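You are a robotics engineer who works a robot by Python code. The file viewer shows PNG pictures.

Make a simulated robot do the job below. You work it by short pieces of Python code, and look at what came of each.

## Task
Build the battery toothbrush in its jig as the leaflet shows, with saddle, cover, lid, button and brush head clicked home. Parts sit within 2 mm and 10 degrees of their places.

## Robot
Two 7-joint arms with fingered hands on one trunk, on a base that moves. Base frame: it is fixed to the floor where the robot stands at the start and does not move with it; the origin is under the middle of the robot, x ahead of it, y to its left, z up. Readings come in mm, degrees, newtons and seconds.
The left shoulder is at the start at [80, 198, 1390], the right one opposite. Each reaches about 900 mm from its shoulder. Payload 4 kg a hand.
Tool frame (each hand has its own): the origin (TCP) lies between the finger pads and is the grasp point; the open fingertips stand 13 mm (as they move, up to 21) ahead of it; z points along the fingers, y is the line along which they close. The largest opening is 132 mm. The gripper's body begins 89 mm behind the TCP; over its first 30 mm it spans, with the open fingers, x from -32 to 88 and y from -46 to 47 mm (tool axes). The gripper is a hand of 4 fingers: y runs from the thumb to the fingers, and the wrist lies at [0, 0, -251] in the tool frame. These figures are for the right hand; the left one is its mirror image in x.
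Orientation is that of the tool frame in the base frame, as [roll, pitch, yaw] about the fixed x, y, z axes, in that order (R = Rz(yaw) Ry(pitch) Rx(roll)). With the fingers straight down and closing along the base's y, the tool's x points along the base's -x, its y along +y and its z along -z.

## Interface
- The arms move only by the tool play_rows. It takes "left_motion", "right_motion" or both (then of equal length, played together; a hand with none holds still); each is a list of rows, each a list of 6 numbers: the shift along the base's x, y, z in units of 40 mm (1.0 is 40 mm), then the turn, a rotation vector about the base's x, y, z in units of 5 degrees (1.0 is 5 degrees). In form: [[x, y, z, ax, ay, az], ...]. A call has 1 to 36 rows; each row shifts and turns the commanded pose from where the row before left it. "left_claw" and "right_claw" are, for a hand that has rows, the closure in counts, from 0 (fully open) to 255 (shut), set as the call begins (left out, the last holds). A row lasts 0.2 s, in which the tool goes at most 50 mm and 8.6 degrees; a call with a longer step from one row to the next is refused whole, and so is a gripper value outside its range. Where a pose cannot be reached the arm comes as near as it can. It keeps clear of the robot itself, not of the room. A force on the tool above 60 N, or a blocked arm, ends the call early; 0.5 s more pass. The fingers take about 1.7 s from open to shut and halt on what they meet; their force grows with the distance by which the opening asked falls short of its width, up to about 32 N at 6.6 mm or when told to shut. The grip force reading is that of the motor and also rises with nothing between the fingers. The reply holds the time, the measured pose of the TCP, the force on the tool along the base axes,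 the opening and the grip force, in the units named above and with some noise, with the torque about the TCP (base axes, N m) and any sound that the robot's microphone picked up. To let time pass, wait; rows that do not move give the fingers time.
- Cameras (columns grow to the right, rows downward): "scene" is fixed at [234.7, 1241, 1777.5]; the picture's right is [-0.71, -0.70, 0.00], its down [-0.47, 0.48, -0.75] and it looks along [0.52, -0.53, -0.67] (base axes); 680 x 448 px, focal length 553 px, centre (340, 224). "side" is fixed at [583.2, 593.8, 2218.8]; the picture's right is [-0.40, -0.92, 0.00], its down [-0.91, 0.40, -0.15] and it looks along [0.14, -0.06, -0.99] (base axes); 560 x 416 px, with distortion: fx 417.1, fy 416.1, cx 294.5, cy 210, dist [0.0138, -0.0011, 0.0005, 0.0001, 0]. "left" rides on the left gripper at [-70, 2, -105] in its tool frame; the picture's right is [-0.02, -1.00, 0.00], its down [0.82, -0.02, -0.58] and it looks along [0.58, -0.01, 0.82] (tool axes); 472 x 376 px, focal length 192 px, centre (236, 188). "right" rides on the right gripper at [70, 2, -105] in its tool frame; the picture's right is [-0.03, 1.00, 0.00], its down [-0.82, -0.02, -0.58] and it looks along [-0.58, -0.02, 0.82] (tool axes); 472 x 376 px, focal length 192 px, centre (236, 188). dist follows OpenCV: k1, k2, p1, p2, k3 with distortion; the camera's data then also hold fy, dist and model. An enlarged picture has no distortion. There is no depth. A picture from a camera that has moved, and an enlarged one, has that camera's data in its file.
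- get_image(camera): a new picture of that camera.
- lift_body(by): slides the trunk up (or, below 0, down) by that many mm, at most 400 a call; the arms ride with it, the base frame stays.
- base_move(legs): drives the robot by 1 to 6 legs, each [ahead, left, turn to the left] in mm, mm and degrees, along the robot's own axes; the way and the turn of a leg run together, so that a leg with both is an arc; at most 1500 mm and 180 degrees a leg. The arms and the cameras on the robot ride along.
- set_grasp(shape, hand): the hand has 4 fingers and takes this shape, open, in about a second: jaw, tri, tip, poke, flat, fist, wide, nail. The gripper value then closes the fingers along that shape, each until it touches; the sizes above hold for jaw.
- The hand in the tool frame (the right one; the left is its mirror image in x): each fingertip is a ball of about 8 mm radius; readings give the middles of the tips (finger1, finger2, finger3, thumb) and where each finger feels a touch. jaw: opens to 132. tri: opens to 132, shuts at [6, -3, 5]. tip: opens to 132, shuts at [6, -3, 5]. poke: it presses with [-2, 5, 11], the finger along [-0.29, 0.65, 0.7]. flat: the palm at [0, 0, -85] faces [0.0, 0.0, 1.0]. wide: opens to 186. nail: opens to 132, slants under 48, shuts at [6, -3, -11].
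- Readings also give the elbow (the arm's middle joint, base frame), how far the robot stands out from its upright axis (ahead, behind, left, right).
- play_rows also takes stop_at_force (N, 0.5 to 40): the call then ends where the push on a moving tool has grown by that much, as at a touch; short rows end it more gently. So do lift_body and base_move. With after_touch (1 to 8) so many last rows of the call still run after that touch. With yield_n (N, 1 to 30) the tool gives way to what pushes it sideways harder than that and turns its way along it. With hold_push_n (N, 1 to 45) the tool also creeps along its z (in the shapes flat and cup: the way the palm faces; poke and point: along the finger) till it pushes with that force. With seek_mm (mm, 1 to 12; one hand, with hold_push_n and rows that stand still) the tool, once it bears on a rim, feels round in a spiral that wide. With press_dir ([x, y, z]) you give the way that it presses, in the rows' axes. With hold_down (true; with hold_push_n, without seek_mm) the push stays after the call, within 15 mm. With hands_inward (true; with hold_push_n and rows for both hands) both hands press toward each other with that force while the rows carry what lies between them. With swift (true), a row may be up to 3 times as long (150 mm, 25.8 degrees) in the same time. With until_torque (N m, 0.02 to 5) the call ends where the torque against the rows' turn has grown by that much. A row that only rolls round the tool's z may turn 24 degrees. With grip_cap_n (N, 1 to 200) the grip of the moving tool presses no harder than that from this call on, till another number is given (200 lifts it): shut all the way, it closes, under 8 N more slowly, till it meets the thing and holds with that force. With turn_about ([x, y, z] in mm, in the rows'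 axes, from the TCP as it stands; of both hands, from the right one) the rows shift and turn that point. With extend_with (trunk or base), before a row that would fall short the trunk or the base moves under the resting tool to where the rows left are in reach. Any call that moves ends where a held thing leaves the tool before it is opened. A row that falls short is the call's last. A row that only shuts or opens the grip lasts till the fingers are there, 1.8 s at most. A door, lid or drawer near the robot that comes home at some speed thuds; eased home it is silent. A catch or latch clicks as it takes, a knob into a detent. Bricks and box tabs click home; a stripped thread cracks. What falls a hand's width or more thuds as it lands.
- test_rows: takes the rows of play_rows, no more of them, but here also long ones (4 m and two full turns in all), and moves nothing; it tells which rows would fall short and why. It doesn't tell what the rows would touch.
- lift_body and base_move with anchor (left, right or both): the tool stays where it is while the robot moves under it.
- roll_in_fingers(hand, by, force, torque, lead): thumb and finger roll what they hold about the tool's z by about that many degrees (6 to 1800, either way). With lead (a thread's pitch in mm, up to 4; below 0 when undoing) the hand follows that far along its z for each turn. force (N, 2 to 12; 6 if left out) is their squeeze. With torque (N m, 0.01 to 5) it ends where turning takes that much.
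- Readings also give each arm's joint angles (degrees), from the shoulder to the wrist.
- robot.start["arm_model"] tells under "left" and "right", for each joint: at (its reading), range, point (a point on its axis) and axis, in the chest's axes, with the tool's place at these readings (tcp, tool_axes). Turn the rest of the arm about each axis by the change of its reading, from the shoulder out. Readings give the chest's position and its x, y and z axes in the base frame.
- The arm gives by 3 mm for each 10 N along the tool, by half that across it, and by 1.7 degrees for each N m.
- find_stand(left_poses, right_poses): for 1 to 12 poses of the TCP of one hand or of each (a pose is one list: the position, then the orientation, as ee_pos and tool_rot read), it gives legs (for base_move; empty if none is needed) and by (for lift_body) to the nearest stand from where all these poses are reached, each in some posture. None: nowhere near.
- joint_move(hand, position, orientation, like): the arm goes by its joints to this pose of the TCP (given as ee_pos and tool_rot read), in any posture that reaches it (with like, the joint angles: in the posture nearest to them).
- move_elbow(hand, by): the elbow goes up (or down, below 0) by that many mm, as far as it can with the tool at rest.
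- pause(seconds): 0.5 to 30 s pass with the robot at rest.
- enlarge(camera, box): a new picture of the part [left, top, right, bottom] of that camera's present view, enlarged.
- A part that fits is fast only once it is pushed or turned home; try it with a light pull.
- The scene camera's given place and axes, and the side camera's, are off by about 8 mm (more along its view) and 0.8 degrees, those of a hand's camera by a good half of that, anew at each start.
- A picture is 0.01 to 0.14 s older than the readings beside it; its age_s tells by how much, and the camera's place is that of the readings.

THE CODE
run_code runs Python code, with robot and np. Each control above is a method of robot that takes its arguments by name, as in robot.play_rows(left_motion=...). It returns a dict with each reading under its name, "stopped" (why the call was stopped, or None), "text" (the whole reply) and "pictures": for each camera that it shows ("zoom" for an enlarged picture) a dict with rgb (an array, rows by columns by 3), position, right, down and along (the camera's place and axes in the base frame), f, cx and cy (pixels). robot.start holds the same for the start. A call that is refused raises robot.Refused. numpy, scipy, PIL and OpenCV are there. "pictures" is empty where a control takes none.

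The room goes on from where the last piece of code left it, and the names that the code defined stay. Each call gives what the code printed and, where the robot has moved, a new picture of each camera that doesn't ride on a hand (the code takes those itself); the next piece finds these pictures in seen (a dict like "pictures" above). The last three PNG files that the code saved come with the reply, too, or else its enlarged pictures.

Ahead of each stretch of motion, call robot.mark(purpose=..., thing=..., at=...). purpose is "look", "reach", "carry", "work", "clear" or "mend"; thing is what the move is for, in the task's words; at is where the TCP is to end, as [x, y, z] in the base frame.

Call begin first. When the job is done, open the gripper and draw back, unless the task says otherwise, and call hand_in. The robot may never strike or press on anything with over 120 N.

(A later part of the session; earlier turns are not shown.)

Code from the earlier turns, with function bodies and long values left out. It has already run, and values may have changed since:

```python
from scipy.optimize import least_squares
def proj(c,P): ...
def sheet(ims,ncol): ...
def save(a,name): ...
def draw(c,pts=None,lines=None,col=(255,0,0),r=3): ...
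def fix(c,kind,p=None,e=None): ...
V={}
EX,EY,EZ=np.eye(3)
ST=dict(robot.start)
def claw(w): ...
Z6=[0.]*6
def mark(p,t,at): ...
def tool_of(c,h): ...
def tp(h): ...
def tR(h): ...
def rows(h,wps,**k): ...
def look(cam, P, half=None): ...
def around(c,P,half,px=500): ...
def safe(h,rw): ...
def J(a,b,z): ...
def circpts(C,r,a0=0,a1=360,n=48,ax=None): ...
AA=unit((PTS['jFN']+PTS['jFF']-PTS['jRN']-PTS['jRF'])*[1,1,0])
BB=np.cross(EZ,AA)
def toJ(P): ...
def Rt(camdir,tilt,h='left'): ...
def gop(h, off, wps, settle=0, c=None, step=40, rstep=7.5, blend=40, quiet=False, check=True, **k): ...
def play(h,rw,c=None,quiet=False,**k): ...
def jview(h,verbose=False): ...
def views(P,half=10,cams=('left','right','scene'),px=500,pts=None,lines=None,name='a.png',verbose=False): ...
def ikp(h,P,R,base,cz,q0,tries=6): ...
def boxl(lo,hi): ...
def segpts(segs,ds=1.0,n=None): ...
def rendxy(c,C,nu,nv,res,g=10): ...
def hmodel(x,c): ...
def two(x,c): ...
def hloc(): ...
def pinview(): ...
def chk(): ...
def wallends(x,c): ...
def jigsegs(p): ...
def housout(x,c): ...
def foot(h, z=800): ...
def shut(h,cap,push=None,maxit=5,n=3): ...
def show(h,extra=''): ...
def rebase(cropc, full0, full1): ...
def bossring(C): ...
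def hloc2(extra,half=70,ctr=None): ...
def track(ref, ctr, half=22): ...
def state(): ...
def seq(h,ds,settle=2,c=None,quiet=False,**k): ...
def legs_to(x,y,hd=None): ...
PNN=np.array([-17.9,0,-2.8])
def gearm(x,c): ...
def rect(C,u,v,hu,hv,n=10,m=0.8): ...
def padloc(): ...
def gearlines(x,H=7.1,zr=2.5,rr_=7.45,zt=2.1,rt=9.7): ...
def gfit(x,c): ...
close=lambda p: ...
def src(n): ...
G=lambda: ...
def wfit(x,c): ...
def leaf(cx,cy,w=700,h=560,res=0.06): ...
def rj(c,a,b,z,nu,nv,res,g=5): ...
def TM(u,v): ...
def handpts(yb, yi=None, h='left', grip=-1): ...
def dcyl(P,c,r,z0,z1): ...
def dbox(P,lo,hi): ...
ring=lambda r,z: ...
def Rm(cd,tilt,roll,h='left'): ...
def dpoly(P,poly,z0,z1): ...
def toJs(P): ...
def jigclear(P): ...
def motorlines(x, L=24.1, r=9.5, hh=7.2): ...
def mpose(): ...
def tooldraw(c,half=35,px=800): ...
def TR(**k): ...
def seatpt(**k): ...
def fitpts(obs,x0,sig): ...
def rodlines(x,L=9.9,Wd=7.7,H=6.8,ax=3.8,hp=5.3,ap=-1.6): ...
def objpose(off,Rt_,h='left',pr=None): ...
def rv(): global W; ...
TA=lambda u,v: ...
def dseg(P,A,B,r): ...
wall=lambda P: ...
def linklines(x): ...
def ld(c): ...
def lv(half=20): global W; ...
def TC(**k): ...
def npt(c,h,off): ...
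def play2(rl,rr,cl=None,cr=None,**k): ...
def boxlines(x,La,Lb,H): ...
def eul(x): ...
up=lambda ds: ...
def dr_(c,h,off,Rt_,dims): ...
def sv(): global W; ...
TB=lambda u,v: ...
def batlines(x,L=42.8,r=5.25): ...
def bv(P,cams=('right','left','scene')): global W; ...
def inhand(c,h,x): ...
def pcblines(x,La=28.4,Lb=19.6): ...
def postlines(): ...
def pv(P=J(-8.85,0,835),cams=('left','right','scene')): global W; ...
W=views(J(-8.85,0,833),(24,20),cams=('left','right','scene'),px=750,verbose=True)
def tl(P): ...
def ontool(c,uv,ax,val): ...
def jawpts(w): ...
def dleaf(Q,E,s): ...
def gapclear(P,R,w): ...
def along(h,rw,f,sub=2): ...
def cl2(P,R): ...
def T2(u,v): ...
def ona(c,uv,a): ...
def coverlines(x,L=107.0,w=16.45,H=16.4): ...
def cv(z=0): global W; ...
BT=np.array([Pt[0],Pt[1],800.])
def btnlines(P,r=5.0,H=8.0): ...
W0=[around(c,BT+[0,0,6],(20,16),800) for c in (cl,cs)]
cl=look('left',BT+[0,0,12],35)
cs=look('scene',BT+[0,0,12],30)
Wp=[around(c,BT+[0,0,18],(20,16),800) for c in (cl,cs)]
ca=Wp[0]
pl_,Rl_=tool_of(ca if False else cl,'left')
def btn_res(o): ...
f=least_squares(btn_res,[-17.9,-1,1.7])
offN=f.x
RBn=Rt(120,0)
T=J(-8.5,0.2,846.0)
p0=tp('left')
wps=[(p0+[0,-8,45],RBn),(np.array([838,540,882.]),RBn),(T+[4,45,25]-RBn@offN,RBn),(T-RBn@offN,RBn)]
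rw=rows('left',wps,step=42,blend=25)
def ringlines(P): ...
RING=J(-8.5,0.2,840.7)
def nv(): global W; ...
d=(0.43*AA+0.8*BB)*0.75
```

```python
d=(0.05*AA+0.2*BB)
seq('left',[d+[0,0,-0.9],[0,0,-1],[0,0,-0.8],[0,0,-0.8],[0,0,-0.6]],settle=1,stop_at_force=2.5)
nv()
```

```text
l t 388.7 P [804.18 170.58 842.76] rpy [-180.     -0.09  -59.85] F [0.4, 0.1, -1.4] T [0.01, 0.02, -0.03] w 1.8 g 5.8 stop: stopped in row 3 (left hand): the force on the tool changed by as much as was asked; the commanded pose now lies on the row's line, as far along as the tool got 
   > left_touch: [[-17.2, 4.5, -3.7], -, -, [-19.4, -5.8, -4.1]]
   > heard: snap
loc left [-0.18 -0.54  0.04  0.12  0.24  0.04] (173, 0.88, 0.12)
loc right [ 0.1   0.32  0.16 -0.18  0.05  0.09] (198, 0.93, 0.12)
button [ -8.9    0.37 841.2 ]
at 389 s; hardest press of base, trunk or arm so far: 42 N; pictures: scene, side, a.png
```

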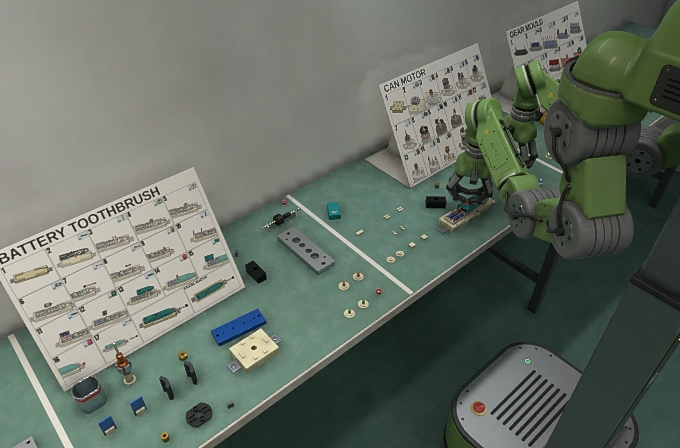

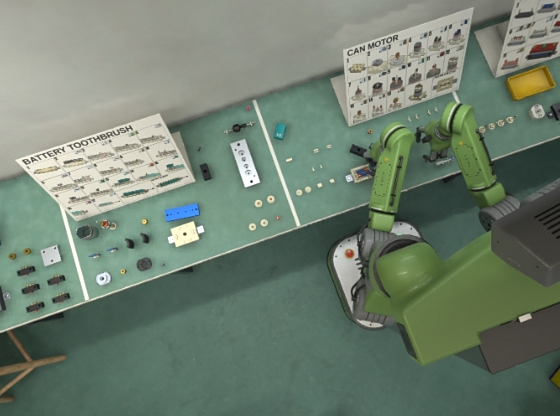

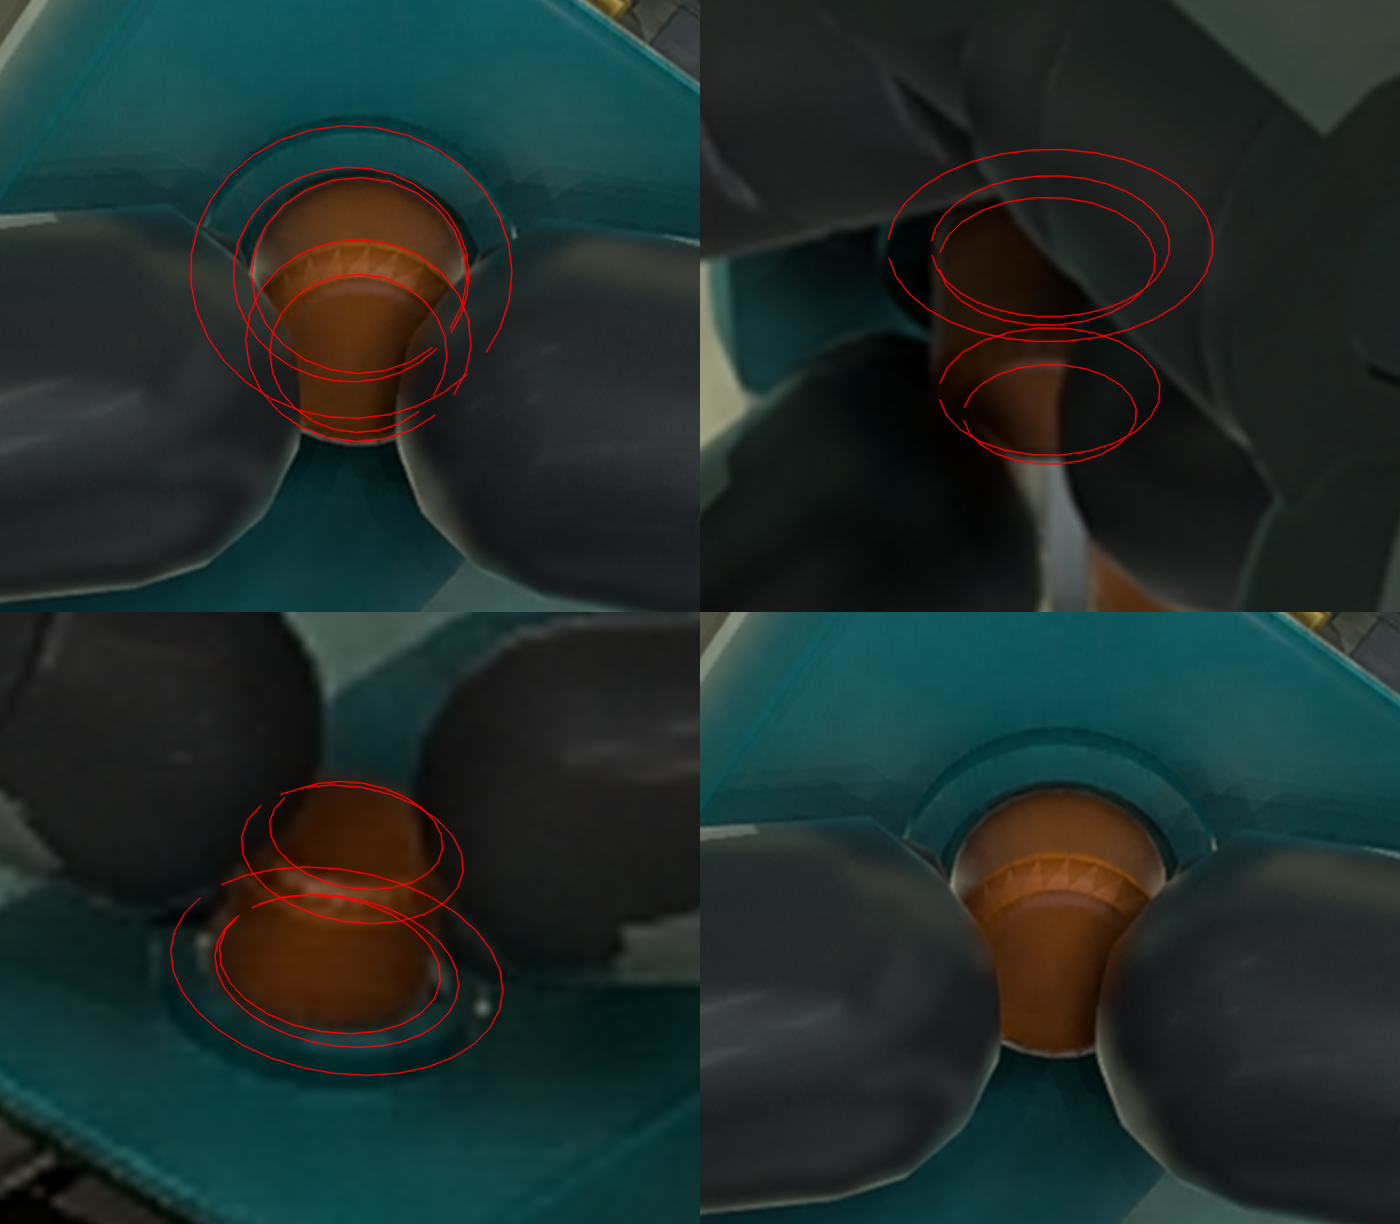

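```python
mark('work','button',tp('left')-[0,0,1.5])
ST.pop('heard',None)
play('left',[Z6]*4,c=255,grip_cap_n=8,hold_push_n=6)
nv()
```

```text
l t 389.8 P [804.16 170.61 841.99] rpy [-179.97   -0.11  -59.84] F [-3.1, 0.4, 8.0] T [0.12, 0.06, 0.0] w 2.0 g 8.0 stop: None 
   > left_mean force: [-1.27, 0.28, 4.92]
   > left_touch: [[-17.8, 4.0, -4.0], -, -, [-18.9, -5.9, -4.1]]
loc left [-2.34 -1.65  0.82  0.44 -0.38  0.17] (145, 0.96, 0.22)
loc right [ 0.73  0.22  0.39 -0.11  0.03  0.2 ] (197, 0.92, 0.13)
button [ -9.45   1.21 839.59]
at 390 s; hardest press of base, trunk or arm so far: 42 N; pictures: scene, side, a.png
```

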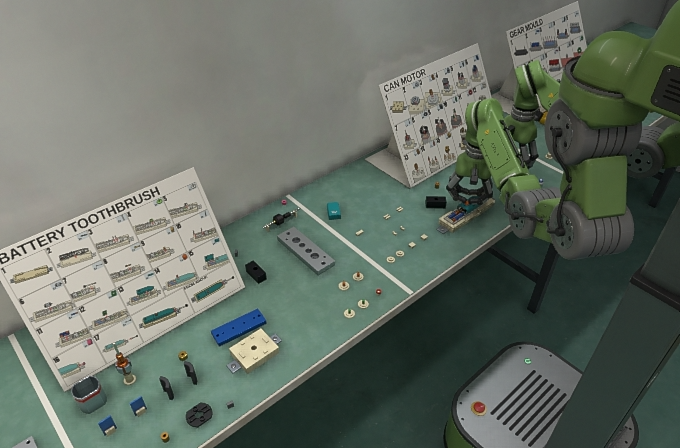

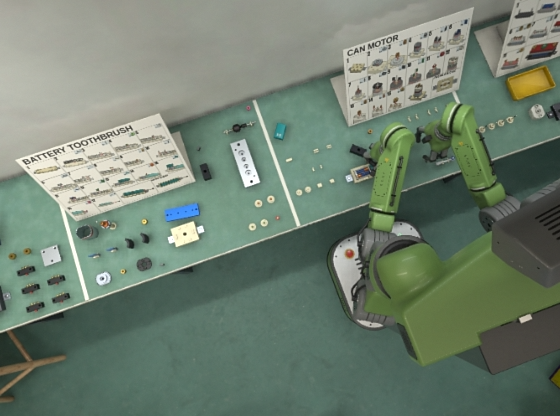

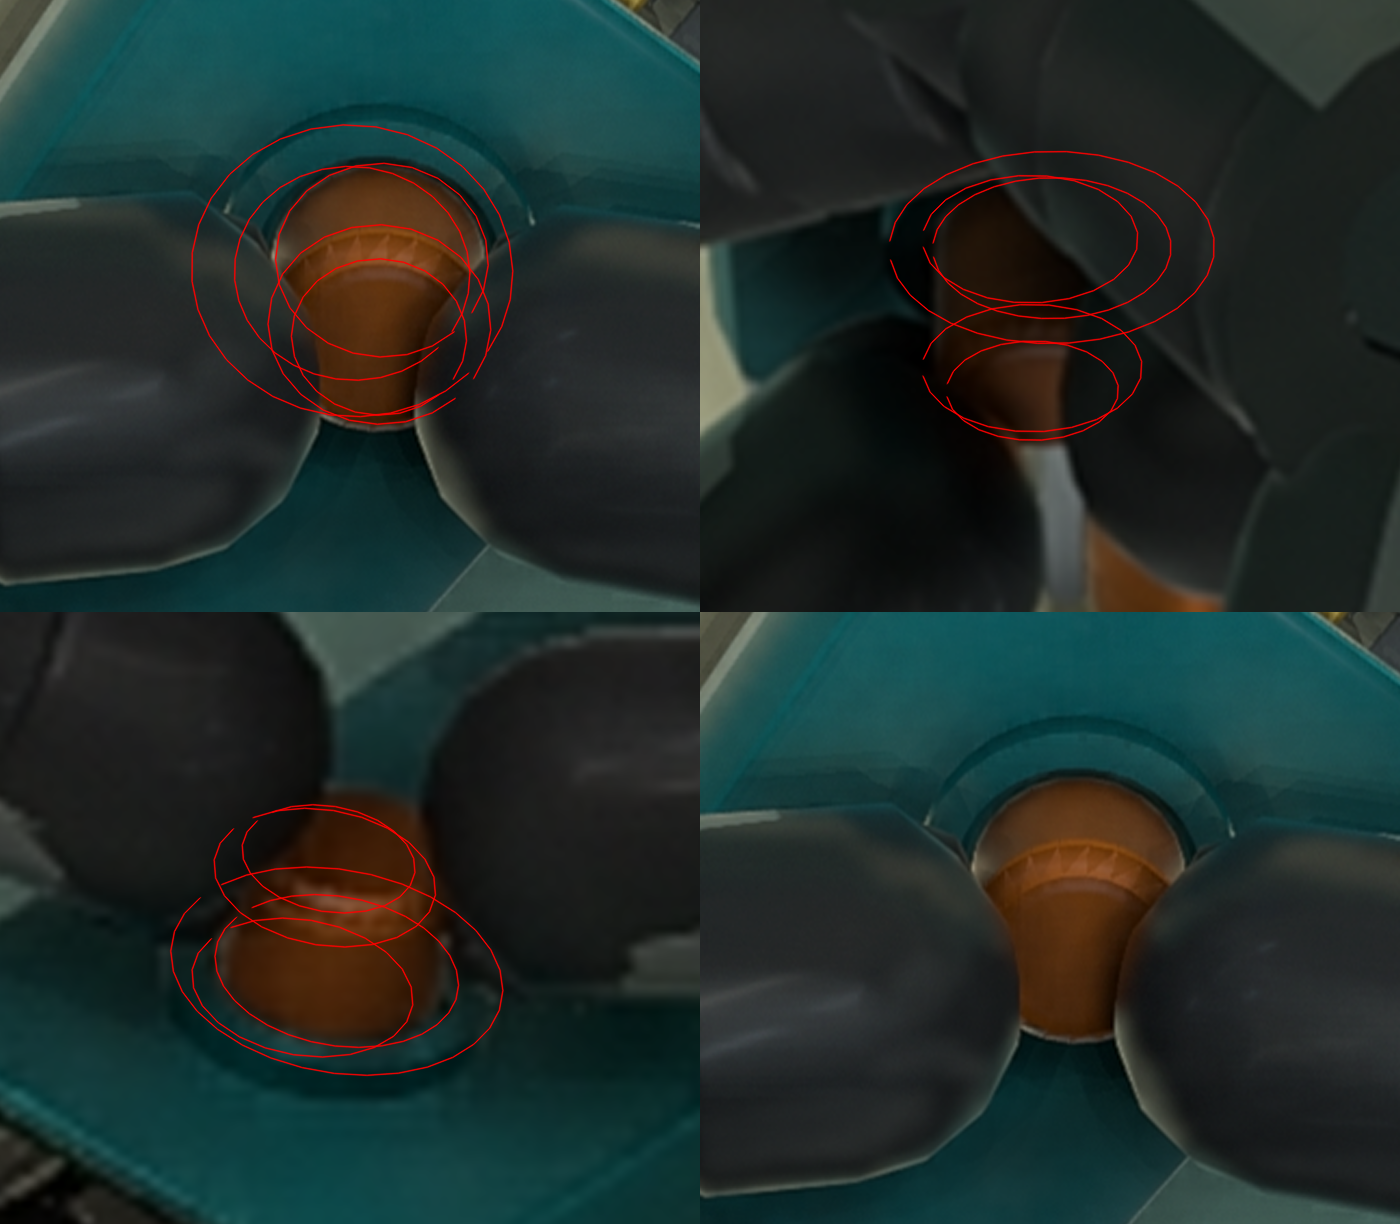

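```python
LD=np.array([1054.5,426,808.])
cs=look('scene',LD,50); cd_=look('side',LD,50)
def lidlines(x,L=52.8,w=16.45,H=16.4):
    R=eul(x); o=x[:3]; P=lambda a,b,z:o+R@np.array([a,b,z])
    prof=lambda a:[P(a,w,0),P(a,w,10.5),P(a,15.1,14.5),P(a,11,H),P(a,-11,H),P(a,-15.1,14.5),P(a,-w,10.5),P(a,-w,0)]
    return [[P(L,w,0),P(0,w,0),P(0,-w,0),P(L,-w,0)],prof(0),prof(L)]
xl=np.r_[1034,442.5,800,-38.7,0,0]
Wl=[around(c,LD,(42,36),620) for c in (cs,cd_,V['L3'])]
save(sheet([draw(c,None,lidlines(xl)) for c in Wl]+Wl,3),'a.png')
```

```text
at 390 s; hardest press of base, trunk or arm so far: 42 N; pictures: a.png
```

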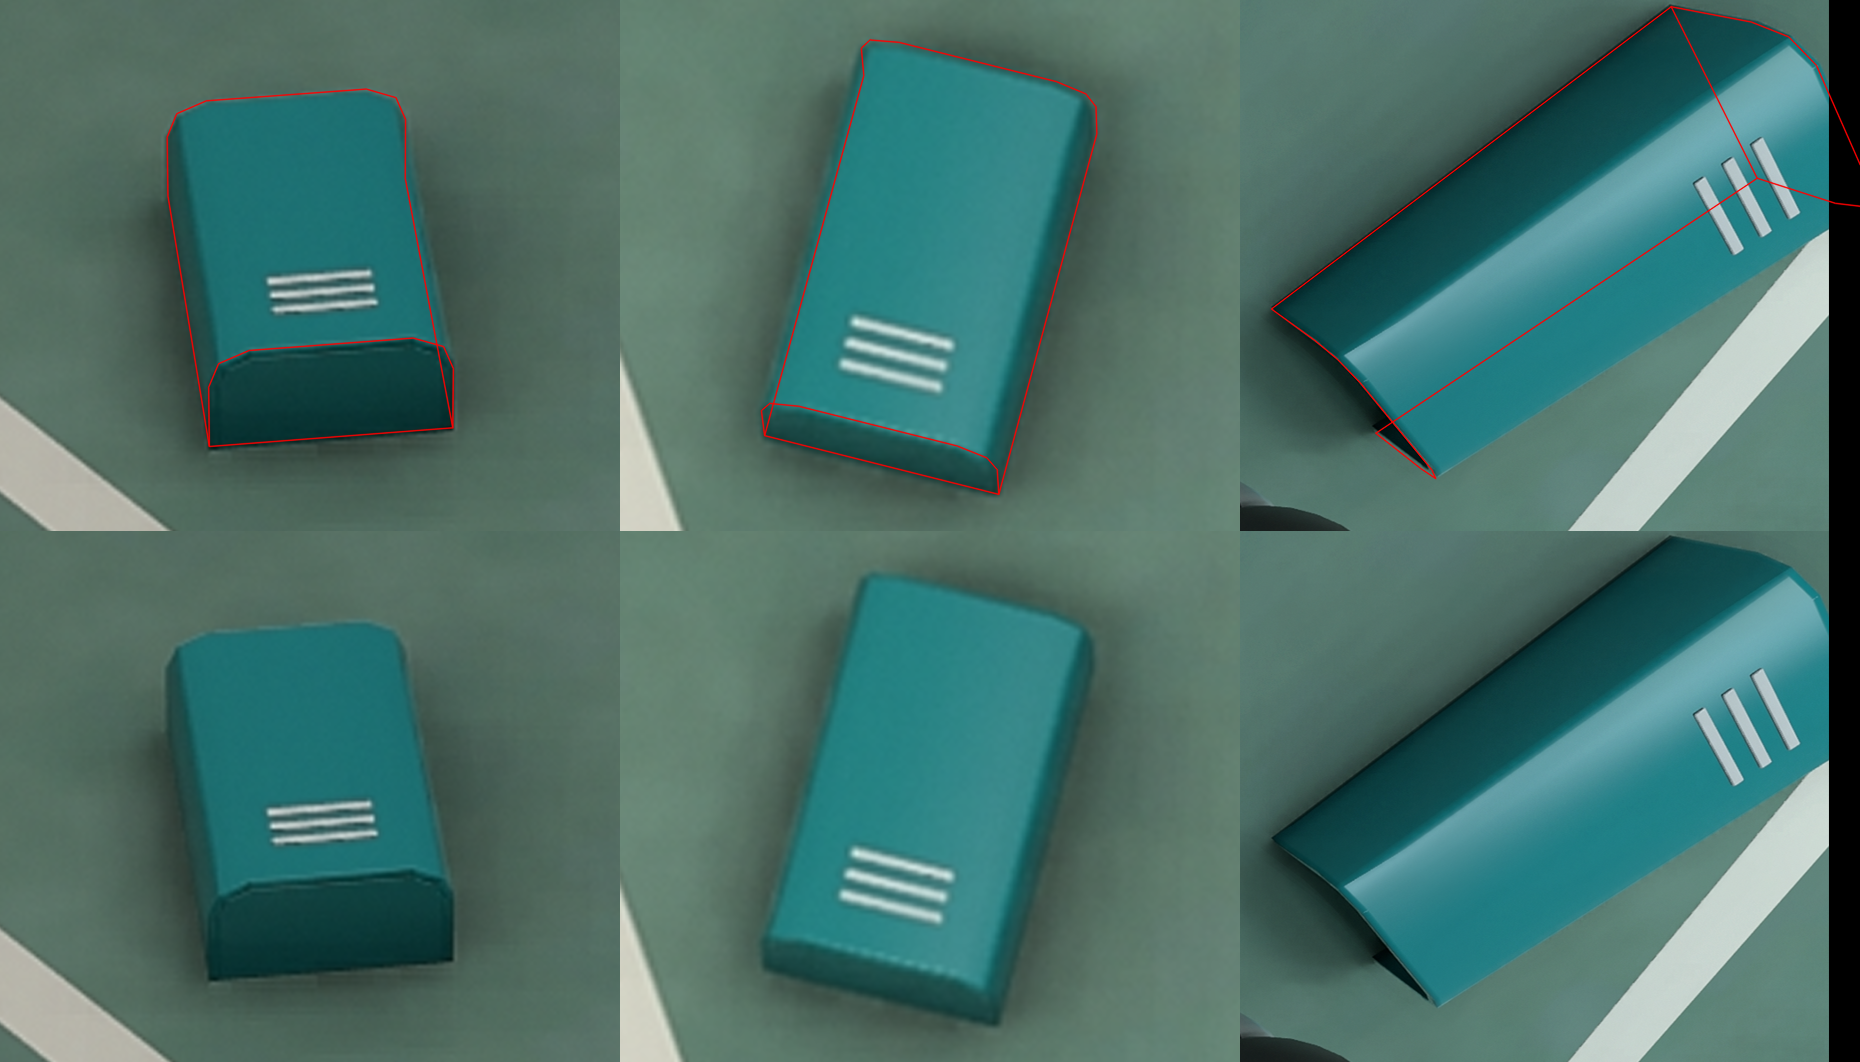

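```python
LC=np.array([1054.6,426.0,800.]); RL=Rt(141.3,0); PM=np.array([0,0,-2.8])
mark('reach','lid',LC+[0,0,0.8]-RL@PM)
p0=tp('left')
wps=[(p0+[0,0,36],tR('left')),(np.array([930,305,885.]),Rt(131,0)),(LC+[-10,-10,55]-RL@PM,RL),(LC+[0,0,24]-RL@PM,RL)]
rw=[[0,0,2.5/40,0,0,0]]+rows('left',[(P-[0,0,2.5],R) for P,R in wps],step=38,blend=20)
print(np.round(rw[:4],2)); assert safe('left',rw+[[0,0,-.6,0,0,0]])
play('left',rw+[Z6]*2,c=claw(43)); print(ST['left_joint angles'],ST['left_fingertips'])
cl=look('left',LC,70); cs=look('scene',LC,50); cr=jview('right',True)
Wp=[around(cl,LC+[0,0,12],(45,42),700),around(cs,LC+[0,0,12],(45,42),700)]
cs2=look('scene',RING,25)
L=btnlines(J(-8.6,0.2,839.8),H=7.6)+ringlines(RING)
save(sheet([draw(c,None,lidlines(xl)) for c in Wp]+[draw(around(c,RING+[0,0,3],(16,14),700),None,L) for c in(cr,cs2)],2),'a.png')
```

```text
[[ 0.    0.    0.06  0.    0.    0.  ]
 [ 0.    0.    0.29  0.   -0.    0.  ]
 [ 0.22  0.24  0.49  0.01 -0.    0.16]
 [ 0.56  0.6   0.11  0.02 -0.01  0.4 ]]
l t 393.6 P [1054.63  424.38  817.56] rpy [-179.38    0.35  -38.63] F [0.0, 0.5, 0.9] T [-0.03, 0.03, 0.02] w 42.0 g 0.1 stop: None 
   > left_mean force: [0.15, 0.18, 0.08]
[8.4, 28.1, 35.3, 28.9, 36.1, -112.4, -96.0] [[-17.6, 30.4, -10.5], [18.1, 29.0, -11.0], [17.9, -28.9, -11.1], [-17.8, -30.3, -9.9]]
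loc right [-0.49 -0.11 -0.38 -0.02  0.02 -0.02] (300, 0.98, 0.14)
at 394 s; hardest press of base, trunk or arm so far: 42 N; pictures: scene, side, a.png
```

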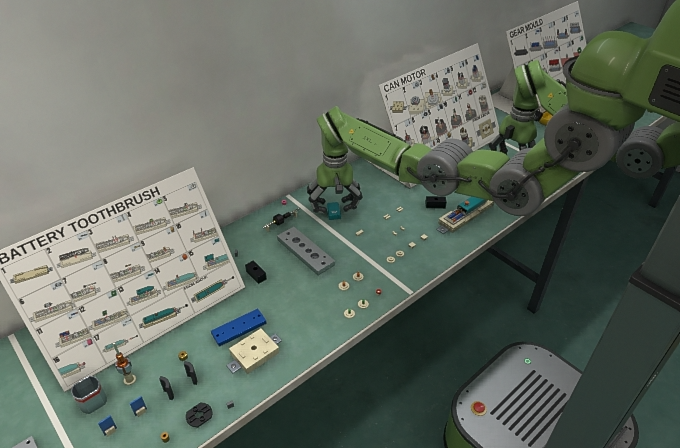

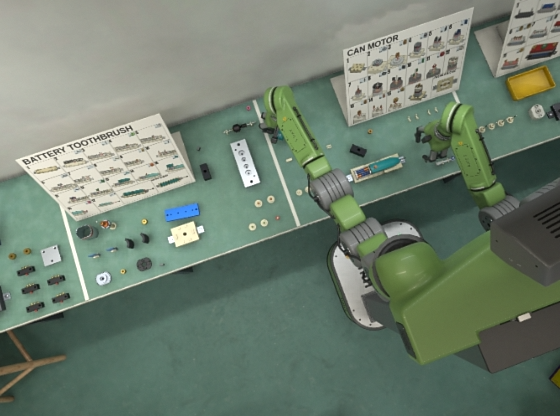

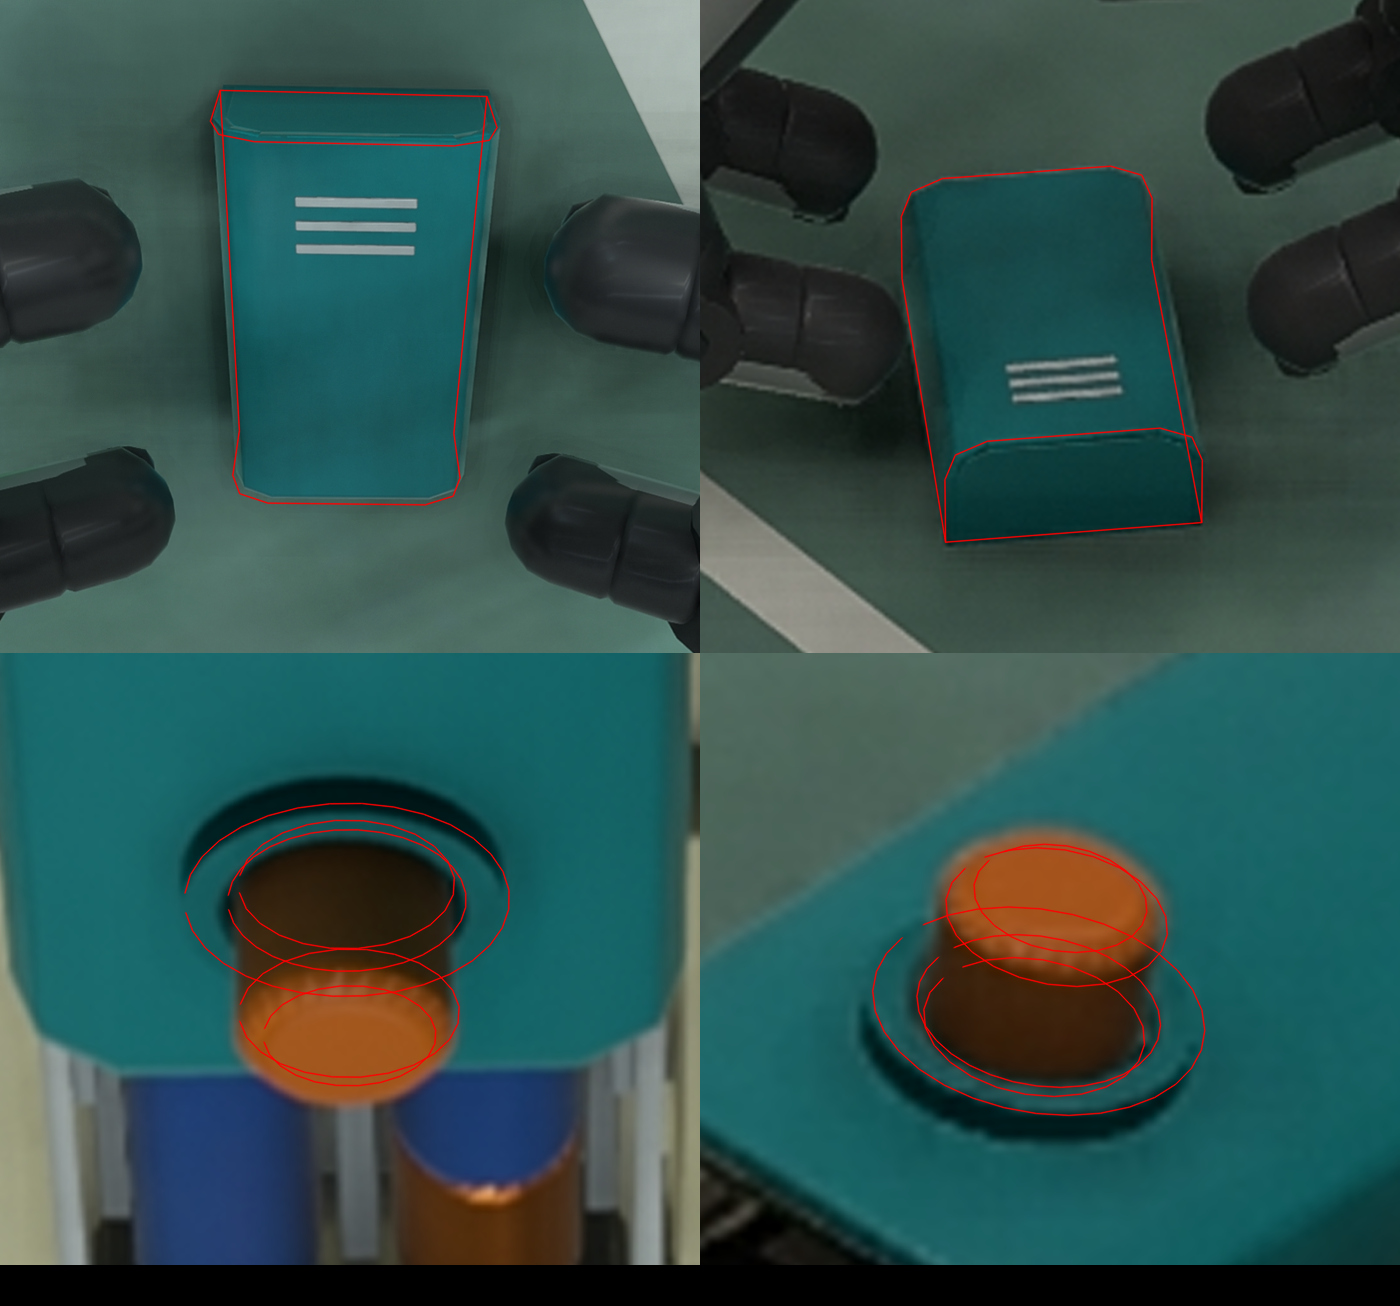

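```python
ca=Wp[0]
obs=[(ca,np.array([221,86.]),(0,-16.45,0)),(ca,np.array([489,91.]),(0,16.45,0)),(ca,np.array([271,498.]),(52.8,-11,16.4)),(ca,np.array([429,500.]),(52.8,11,16.4))]
x,e=fitpts(obs,xl,[3,3,0.5,3,0.1,0.1]); print(x,e)
Lc=x[:3]+26.4*eul(x)[:,0]; nm=npt(cl,'left',PM); print(Lc,nm)
RL=Rt(180+x[3],0)
tgt=(tp('left')+tR('left')@PM)+np.r_[(Lc-nm)[:2],0]; tgt[2]=801.0
gop('left',PM,[(tgt+[0,0,12],RL),(tgt,RL)],settle=2,step=6,rstep=1,blend=3,stop_at_force=3)
cl=look('left',LC,70); cs=look('scene',LC,50)
print(npt(cl,'left',PM))
Wp=[around(cl,LC+[0,0,8],(45,42),700),around(cs,LC+[0,0,8],(45,42),700)]
save(sheet([draw(c,None,lidlines(x)) for c in Wp],2),'a.png')
```

```text
[1033.75  443.01  799.73  -38.39   -0.02    0.01] [[ 0.09 -0.03]
 [-0.06 -0.06]
 [ 0.04  0.11]
 [-0.07 -0.01]]
[1054.44  426.62  799.72] [1054.74  424.9   819.34]
l t 395.1 P [1054.01  426.2   797.96] rpy [-179.91   -0.02  -38.6 ] F [-0.3, 0.2, 0.5] T [-0.01, -0.03, 0.01] w 42.0 g 0.0 stop: None pt [1054.01  426.2   800.76]
   > left_mean force: [0.24, 0.16, -0.09]
[1053.9   426.48  800.48]
at 395 s; hardest press of base, trunk or arm so far: 42 N; pictures: scene, side, a.png
```

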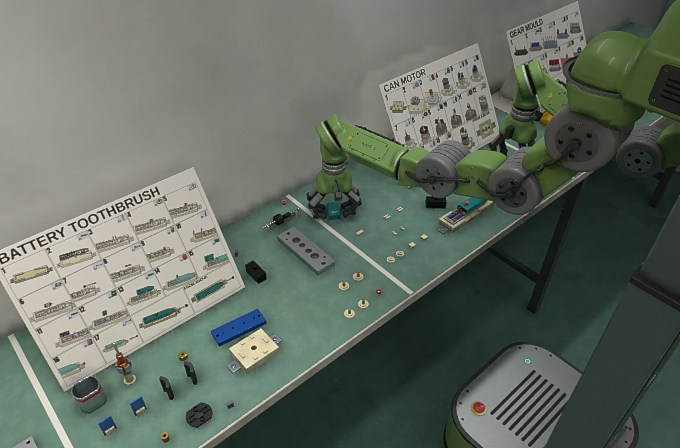

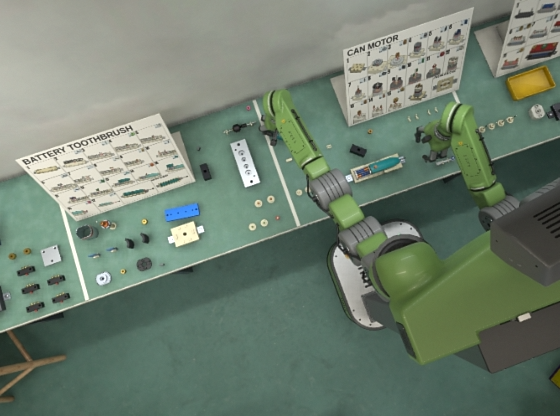

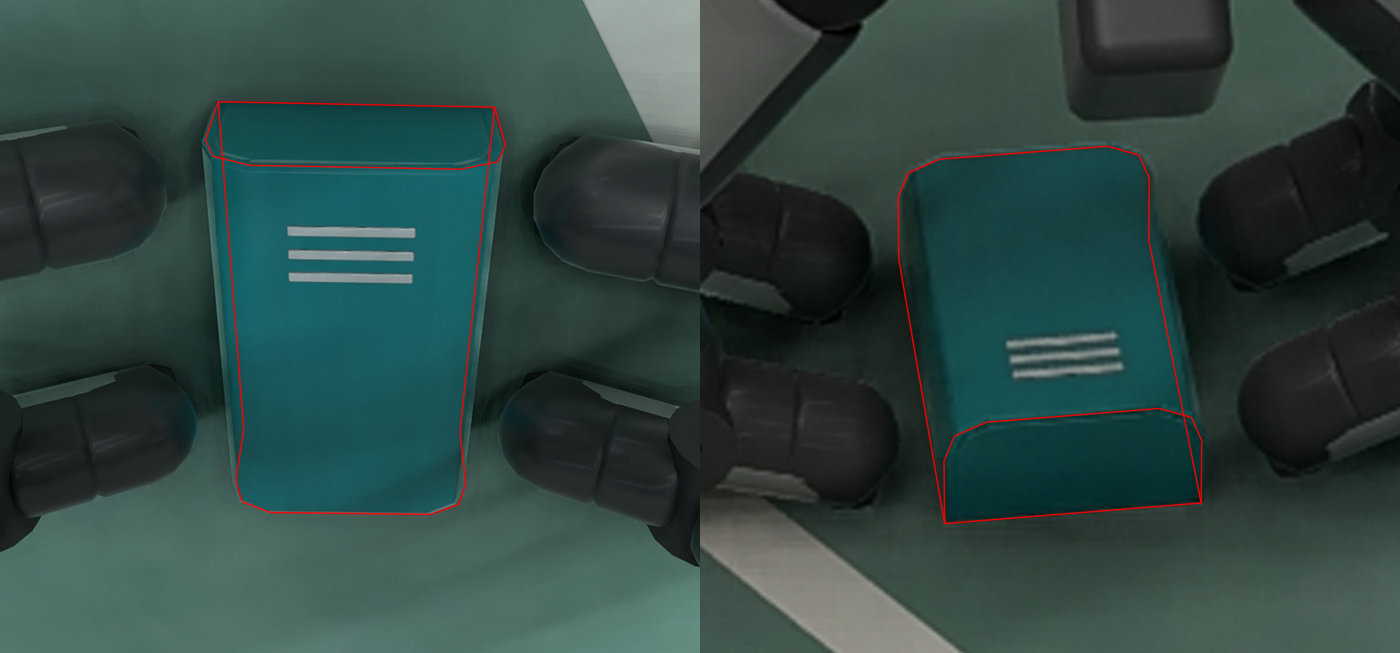

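```python
play('left',[Z6]*4,c=255,grip_cap_n=12)
assert 27<ST['left_width']<35
c0=look('left',LC,70)
mark('carry','lid',J(-51,0.2,820))
seq('left',[[0,0,5],[0,0,10],[0,0,12]],settle=1)
cl=look('left',LC+[0,0,27],70); cs=look('scene',LC+[0,0,27],50)
CO=np.array([1179,493,804.])
cf=fix(robot.get_image(camera='left')['pictures']['left'],'left'); print(proj(cf,CO))
cc=look('left',CO,40); V['Lcol']=cc
Wp=[around(c0,LC+[0,0,8],(45,42),700),around(cl,LC+[0,0,35],(45,42),700),around(cs,LC+[0,0,35],(45,42),700),around(cc,CO,(45,42),700)]
save(sheet(Wp,2),'a.png')
```

```text
l t 396.5 P [1053.91  426.25  797.88] rpy [-179.9    -0.04  -38.6 ] F [0.2, -0.7, 0.1] T [0.0, -0.02, 0.01] w 29.6 g 11.7 stop: None 
   > left_mean force: [-0.19, 0.1, -0.03]
   > left_touch: [[-17.3, 16.3, -12.5], [19.5, 15.8, -11.9], [18.6, -16.5, -11.6], [-17.9, -17.3, -12.8]]
l t 397.5 P [1053.87  425.93  825.73] rpy [-179.87   -0.1   -38.66] F [0.4, 0.1, -0.3] T [-0.04, -0.01, 0.01] w 29.2 g 12.1 stop: None 
   > left_touch: [[-18.2, 17.0, -12.5], [18.7, 15.5, -12.3], [18.3, -17.2, -10.6], [-17.3, -17.8, -11.9]]
[370.27 220.88]
at 398 s; hardest press of base, trunk or arm so far: 42 N; pictures: scene, side, a.png
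```

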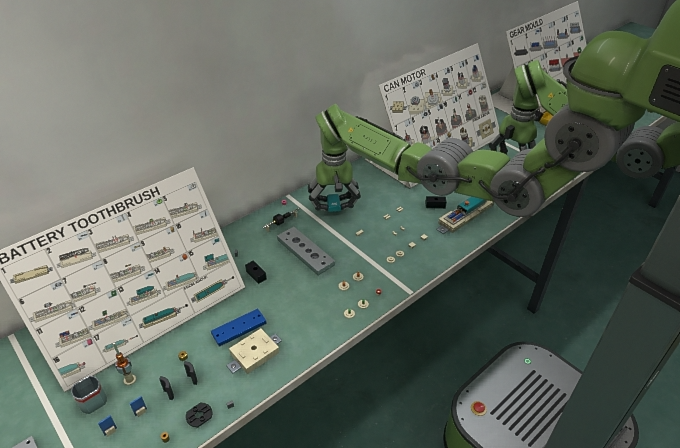

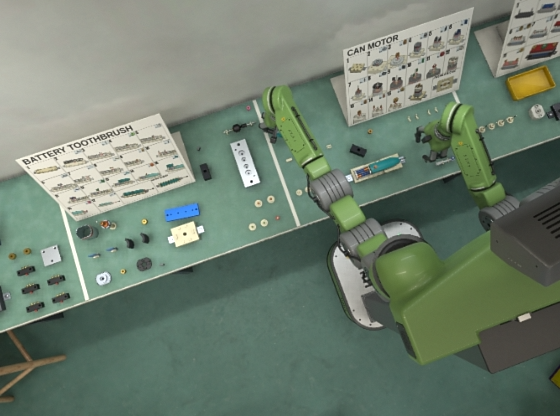

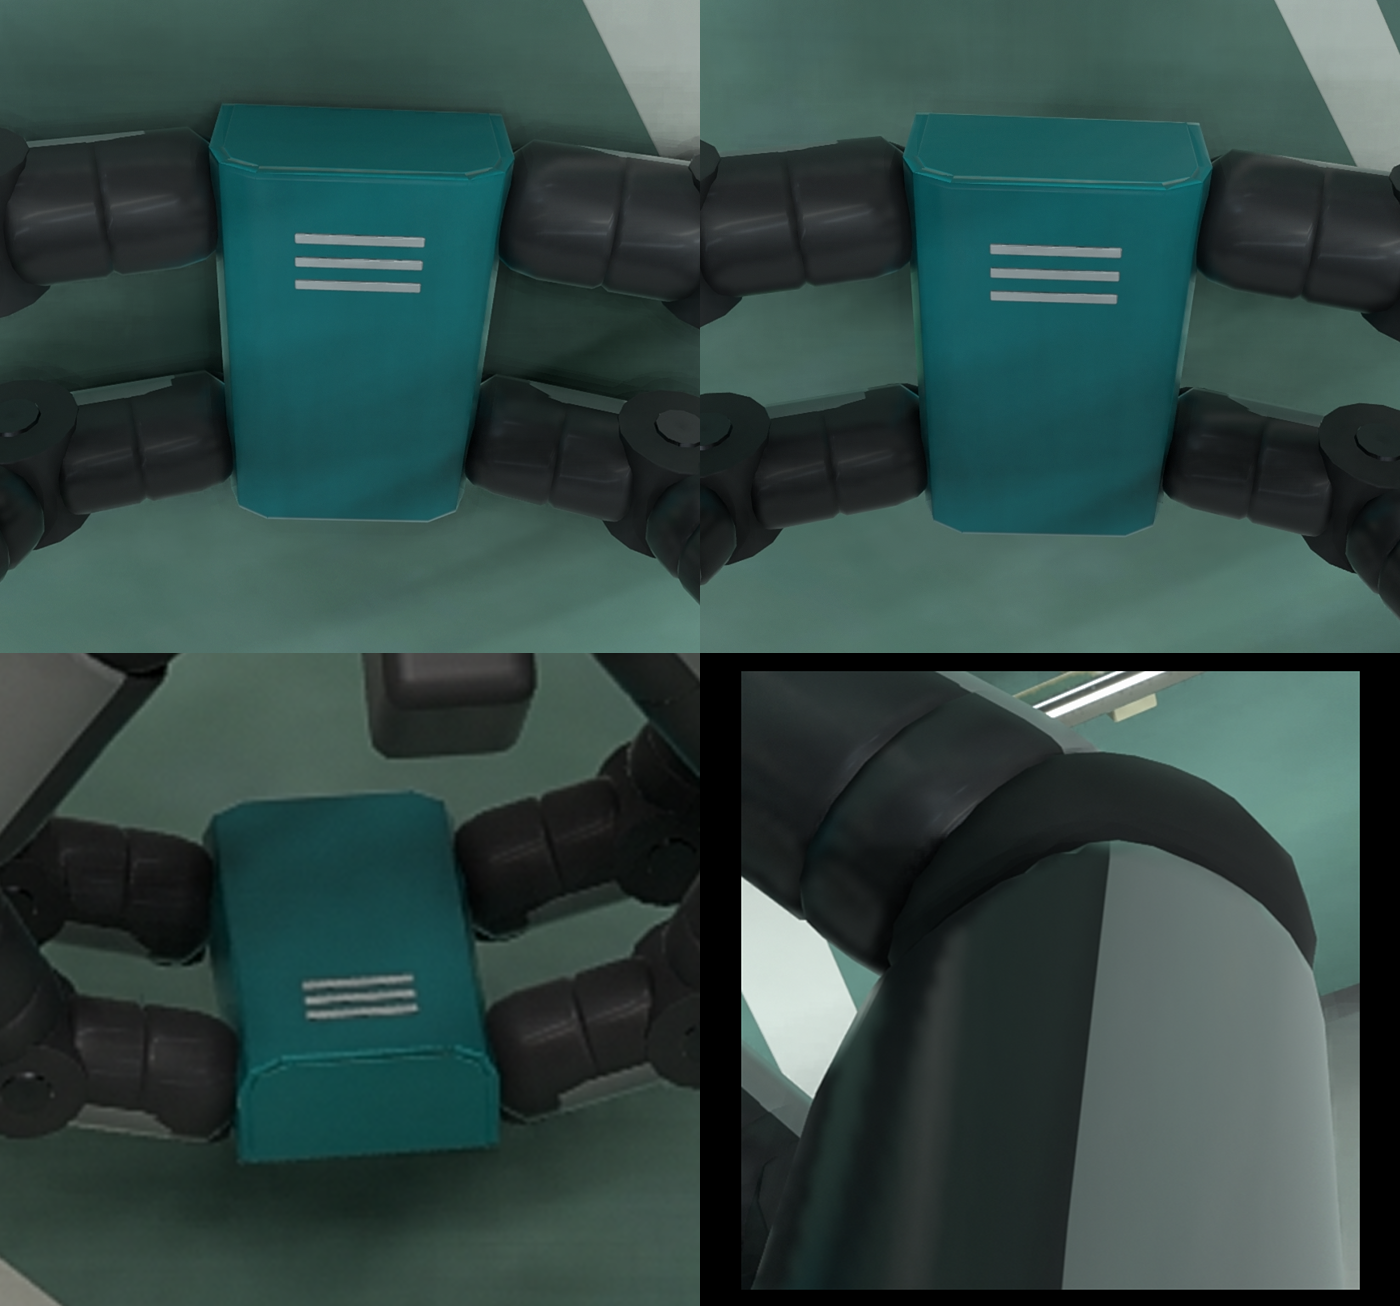

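```python
ca=Wp[1]; pl_,Rl_=tool_of(cl,'left')
obs=[(ca,np.array([217,114.]),(0,-16.45,0)),(ca,np.array([500,124.]),(0,16.45,0)),(ca,np.array([260,532.]),(52.8,-11,16.4)),(ca,np.array([424,535.]),(52.8,11,16.4)),
     (ca,np.array([234,520.]),(52.8,-15.1,14.5)),(ca,np.array([452,525.]),(52.8,15.1,14.5))]
x0=np.r_[1033.7,443,pl_[2]+2.1,-38.7,0,0]
x,e=fitpts(obs,x0,[3,3,0.3,3,0.3,0.3]); print(x,e)
offL,RLt=inhand(cl,'left',x); print(offL)
Rg=eul(np.r_[0,0,0,265.2,0,0])@RLt.T
T=J(-79.5,0.2,843)
p0=tp('left')
wps=[(p0+[-8,-6,28],tR('left')),(np.array([915,325,875.]),Rt(112,0)),(T+[8,10,16]-Rg@offL,Rg),(T-Rg@offL,Rg)]
rw=rows('left',wps,step=36,blend=20); assert safe('left',rw); print(len(rw))
play('left',rw+[Z6]*2)
def lv():
    global W
    cl=jview('left',True); cr=jview('right',True); x=objpose(offL,RLt,'left'); R=eul(x)
    print('rear',toJ(x[:3]),'front',toJ(x[:3]+52.8*R[:,0]),x[3:])
    zz=x[2]; L=lidlines(x)
    W={'l':cl,'r':cr,'lr':around(cl,J(-76,0,zz+2),(26,20),800),'lf':around(cl,J(-25,0,zz+14),(26,20),800),'rf':around(cr,J(-25,0,zz+14),(26,20),800),'s':around(look('scene',J(-52,0,zz+5),50),J(-52,0,zz+5),(45,34),800)}
    save(sheet([draw(W[k],None,L) for k in('lr','lf','rf','s')],2),'a.png')
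lv()
```

```text
[1034.61  442.74  829.4   -39.8     0.1    -0.16] [[ 0.11 -0.08]
 [-0.21  0.09]
 [ 0.22 -0.11]
 [-0.03  0.04]
 [-0.19 -0.03]
 [ 0.09  0.06]]
[-25.61  -1.1   -2.57]
12
l t 400.4 P [799.14 231.85 840.76] rpy [-179.93    0.17  -93.52] F [0.3, -0.3, 0.1] T [0.01, -0.03, 0.03] w 29.1 g 11.7 stop: None 
   > left_mean force: [-0.01, 0.11, -0.5]
   > left_touch: [[-17.1, 16.2, -12.0], [18.5, 16.5, -12.8], [18.3, -16.6, -12.5], [-18.6, -17.9, -10.8]]
loc left [ 0.1  -0.09  0.19 -0.06  0.02  0.04] (262, 0.98, 0.16)
loc right [ 0.17  0.95  1.06 -0.26  0.09 -0.03] (242, 0.94, 0.13)
rear [-79.78  -0.28 843.17] front [-26.98  -0.14 842.95] [-94.69  -0.24  -0.21]
at 400 s; hardest press of base, trunk or arm so far: 42 N; pictures: scene, side, a.png
```

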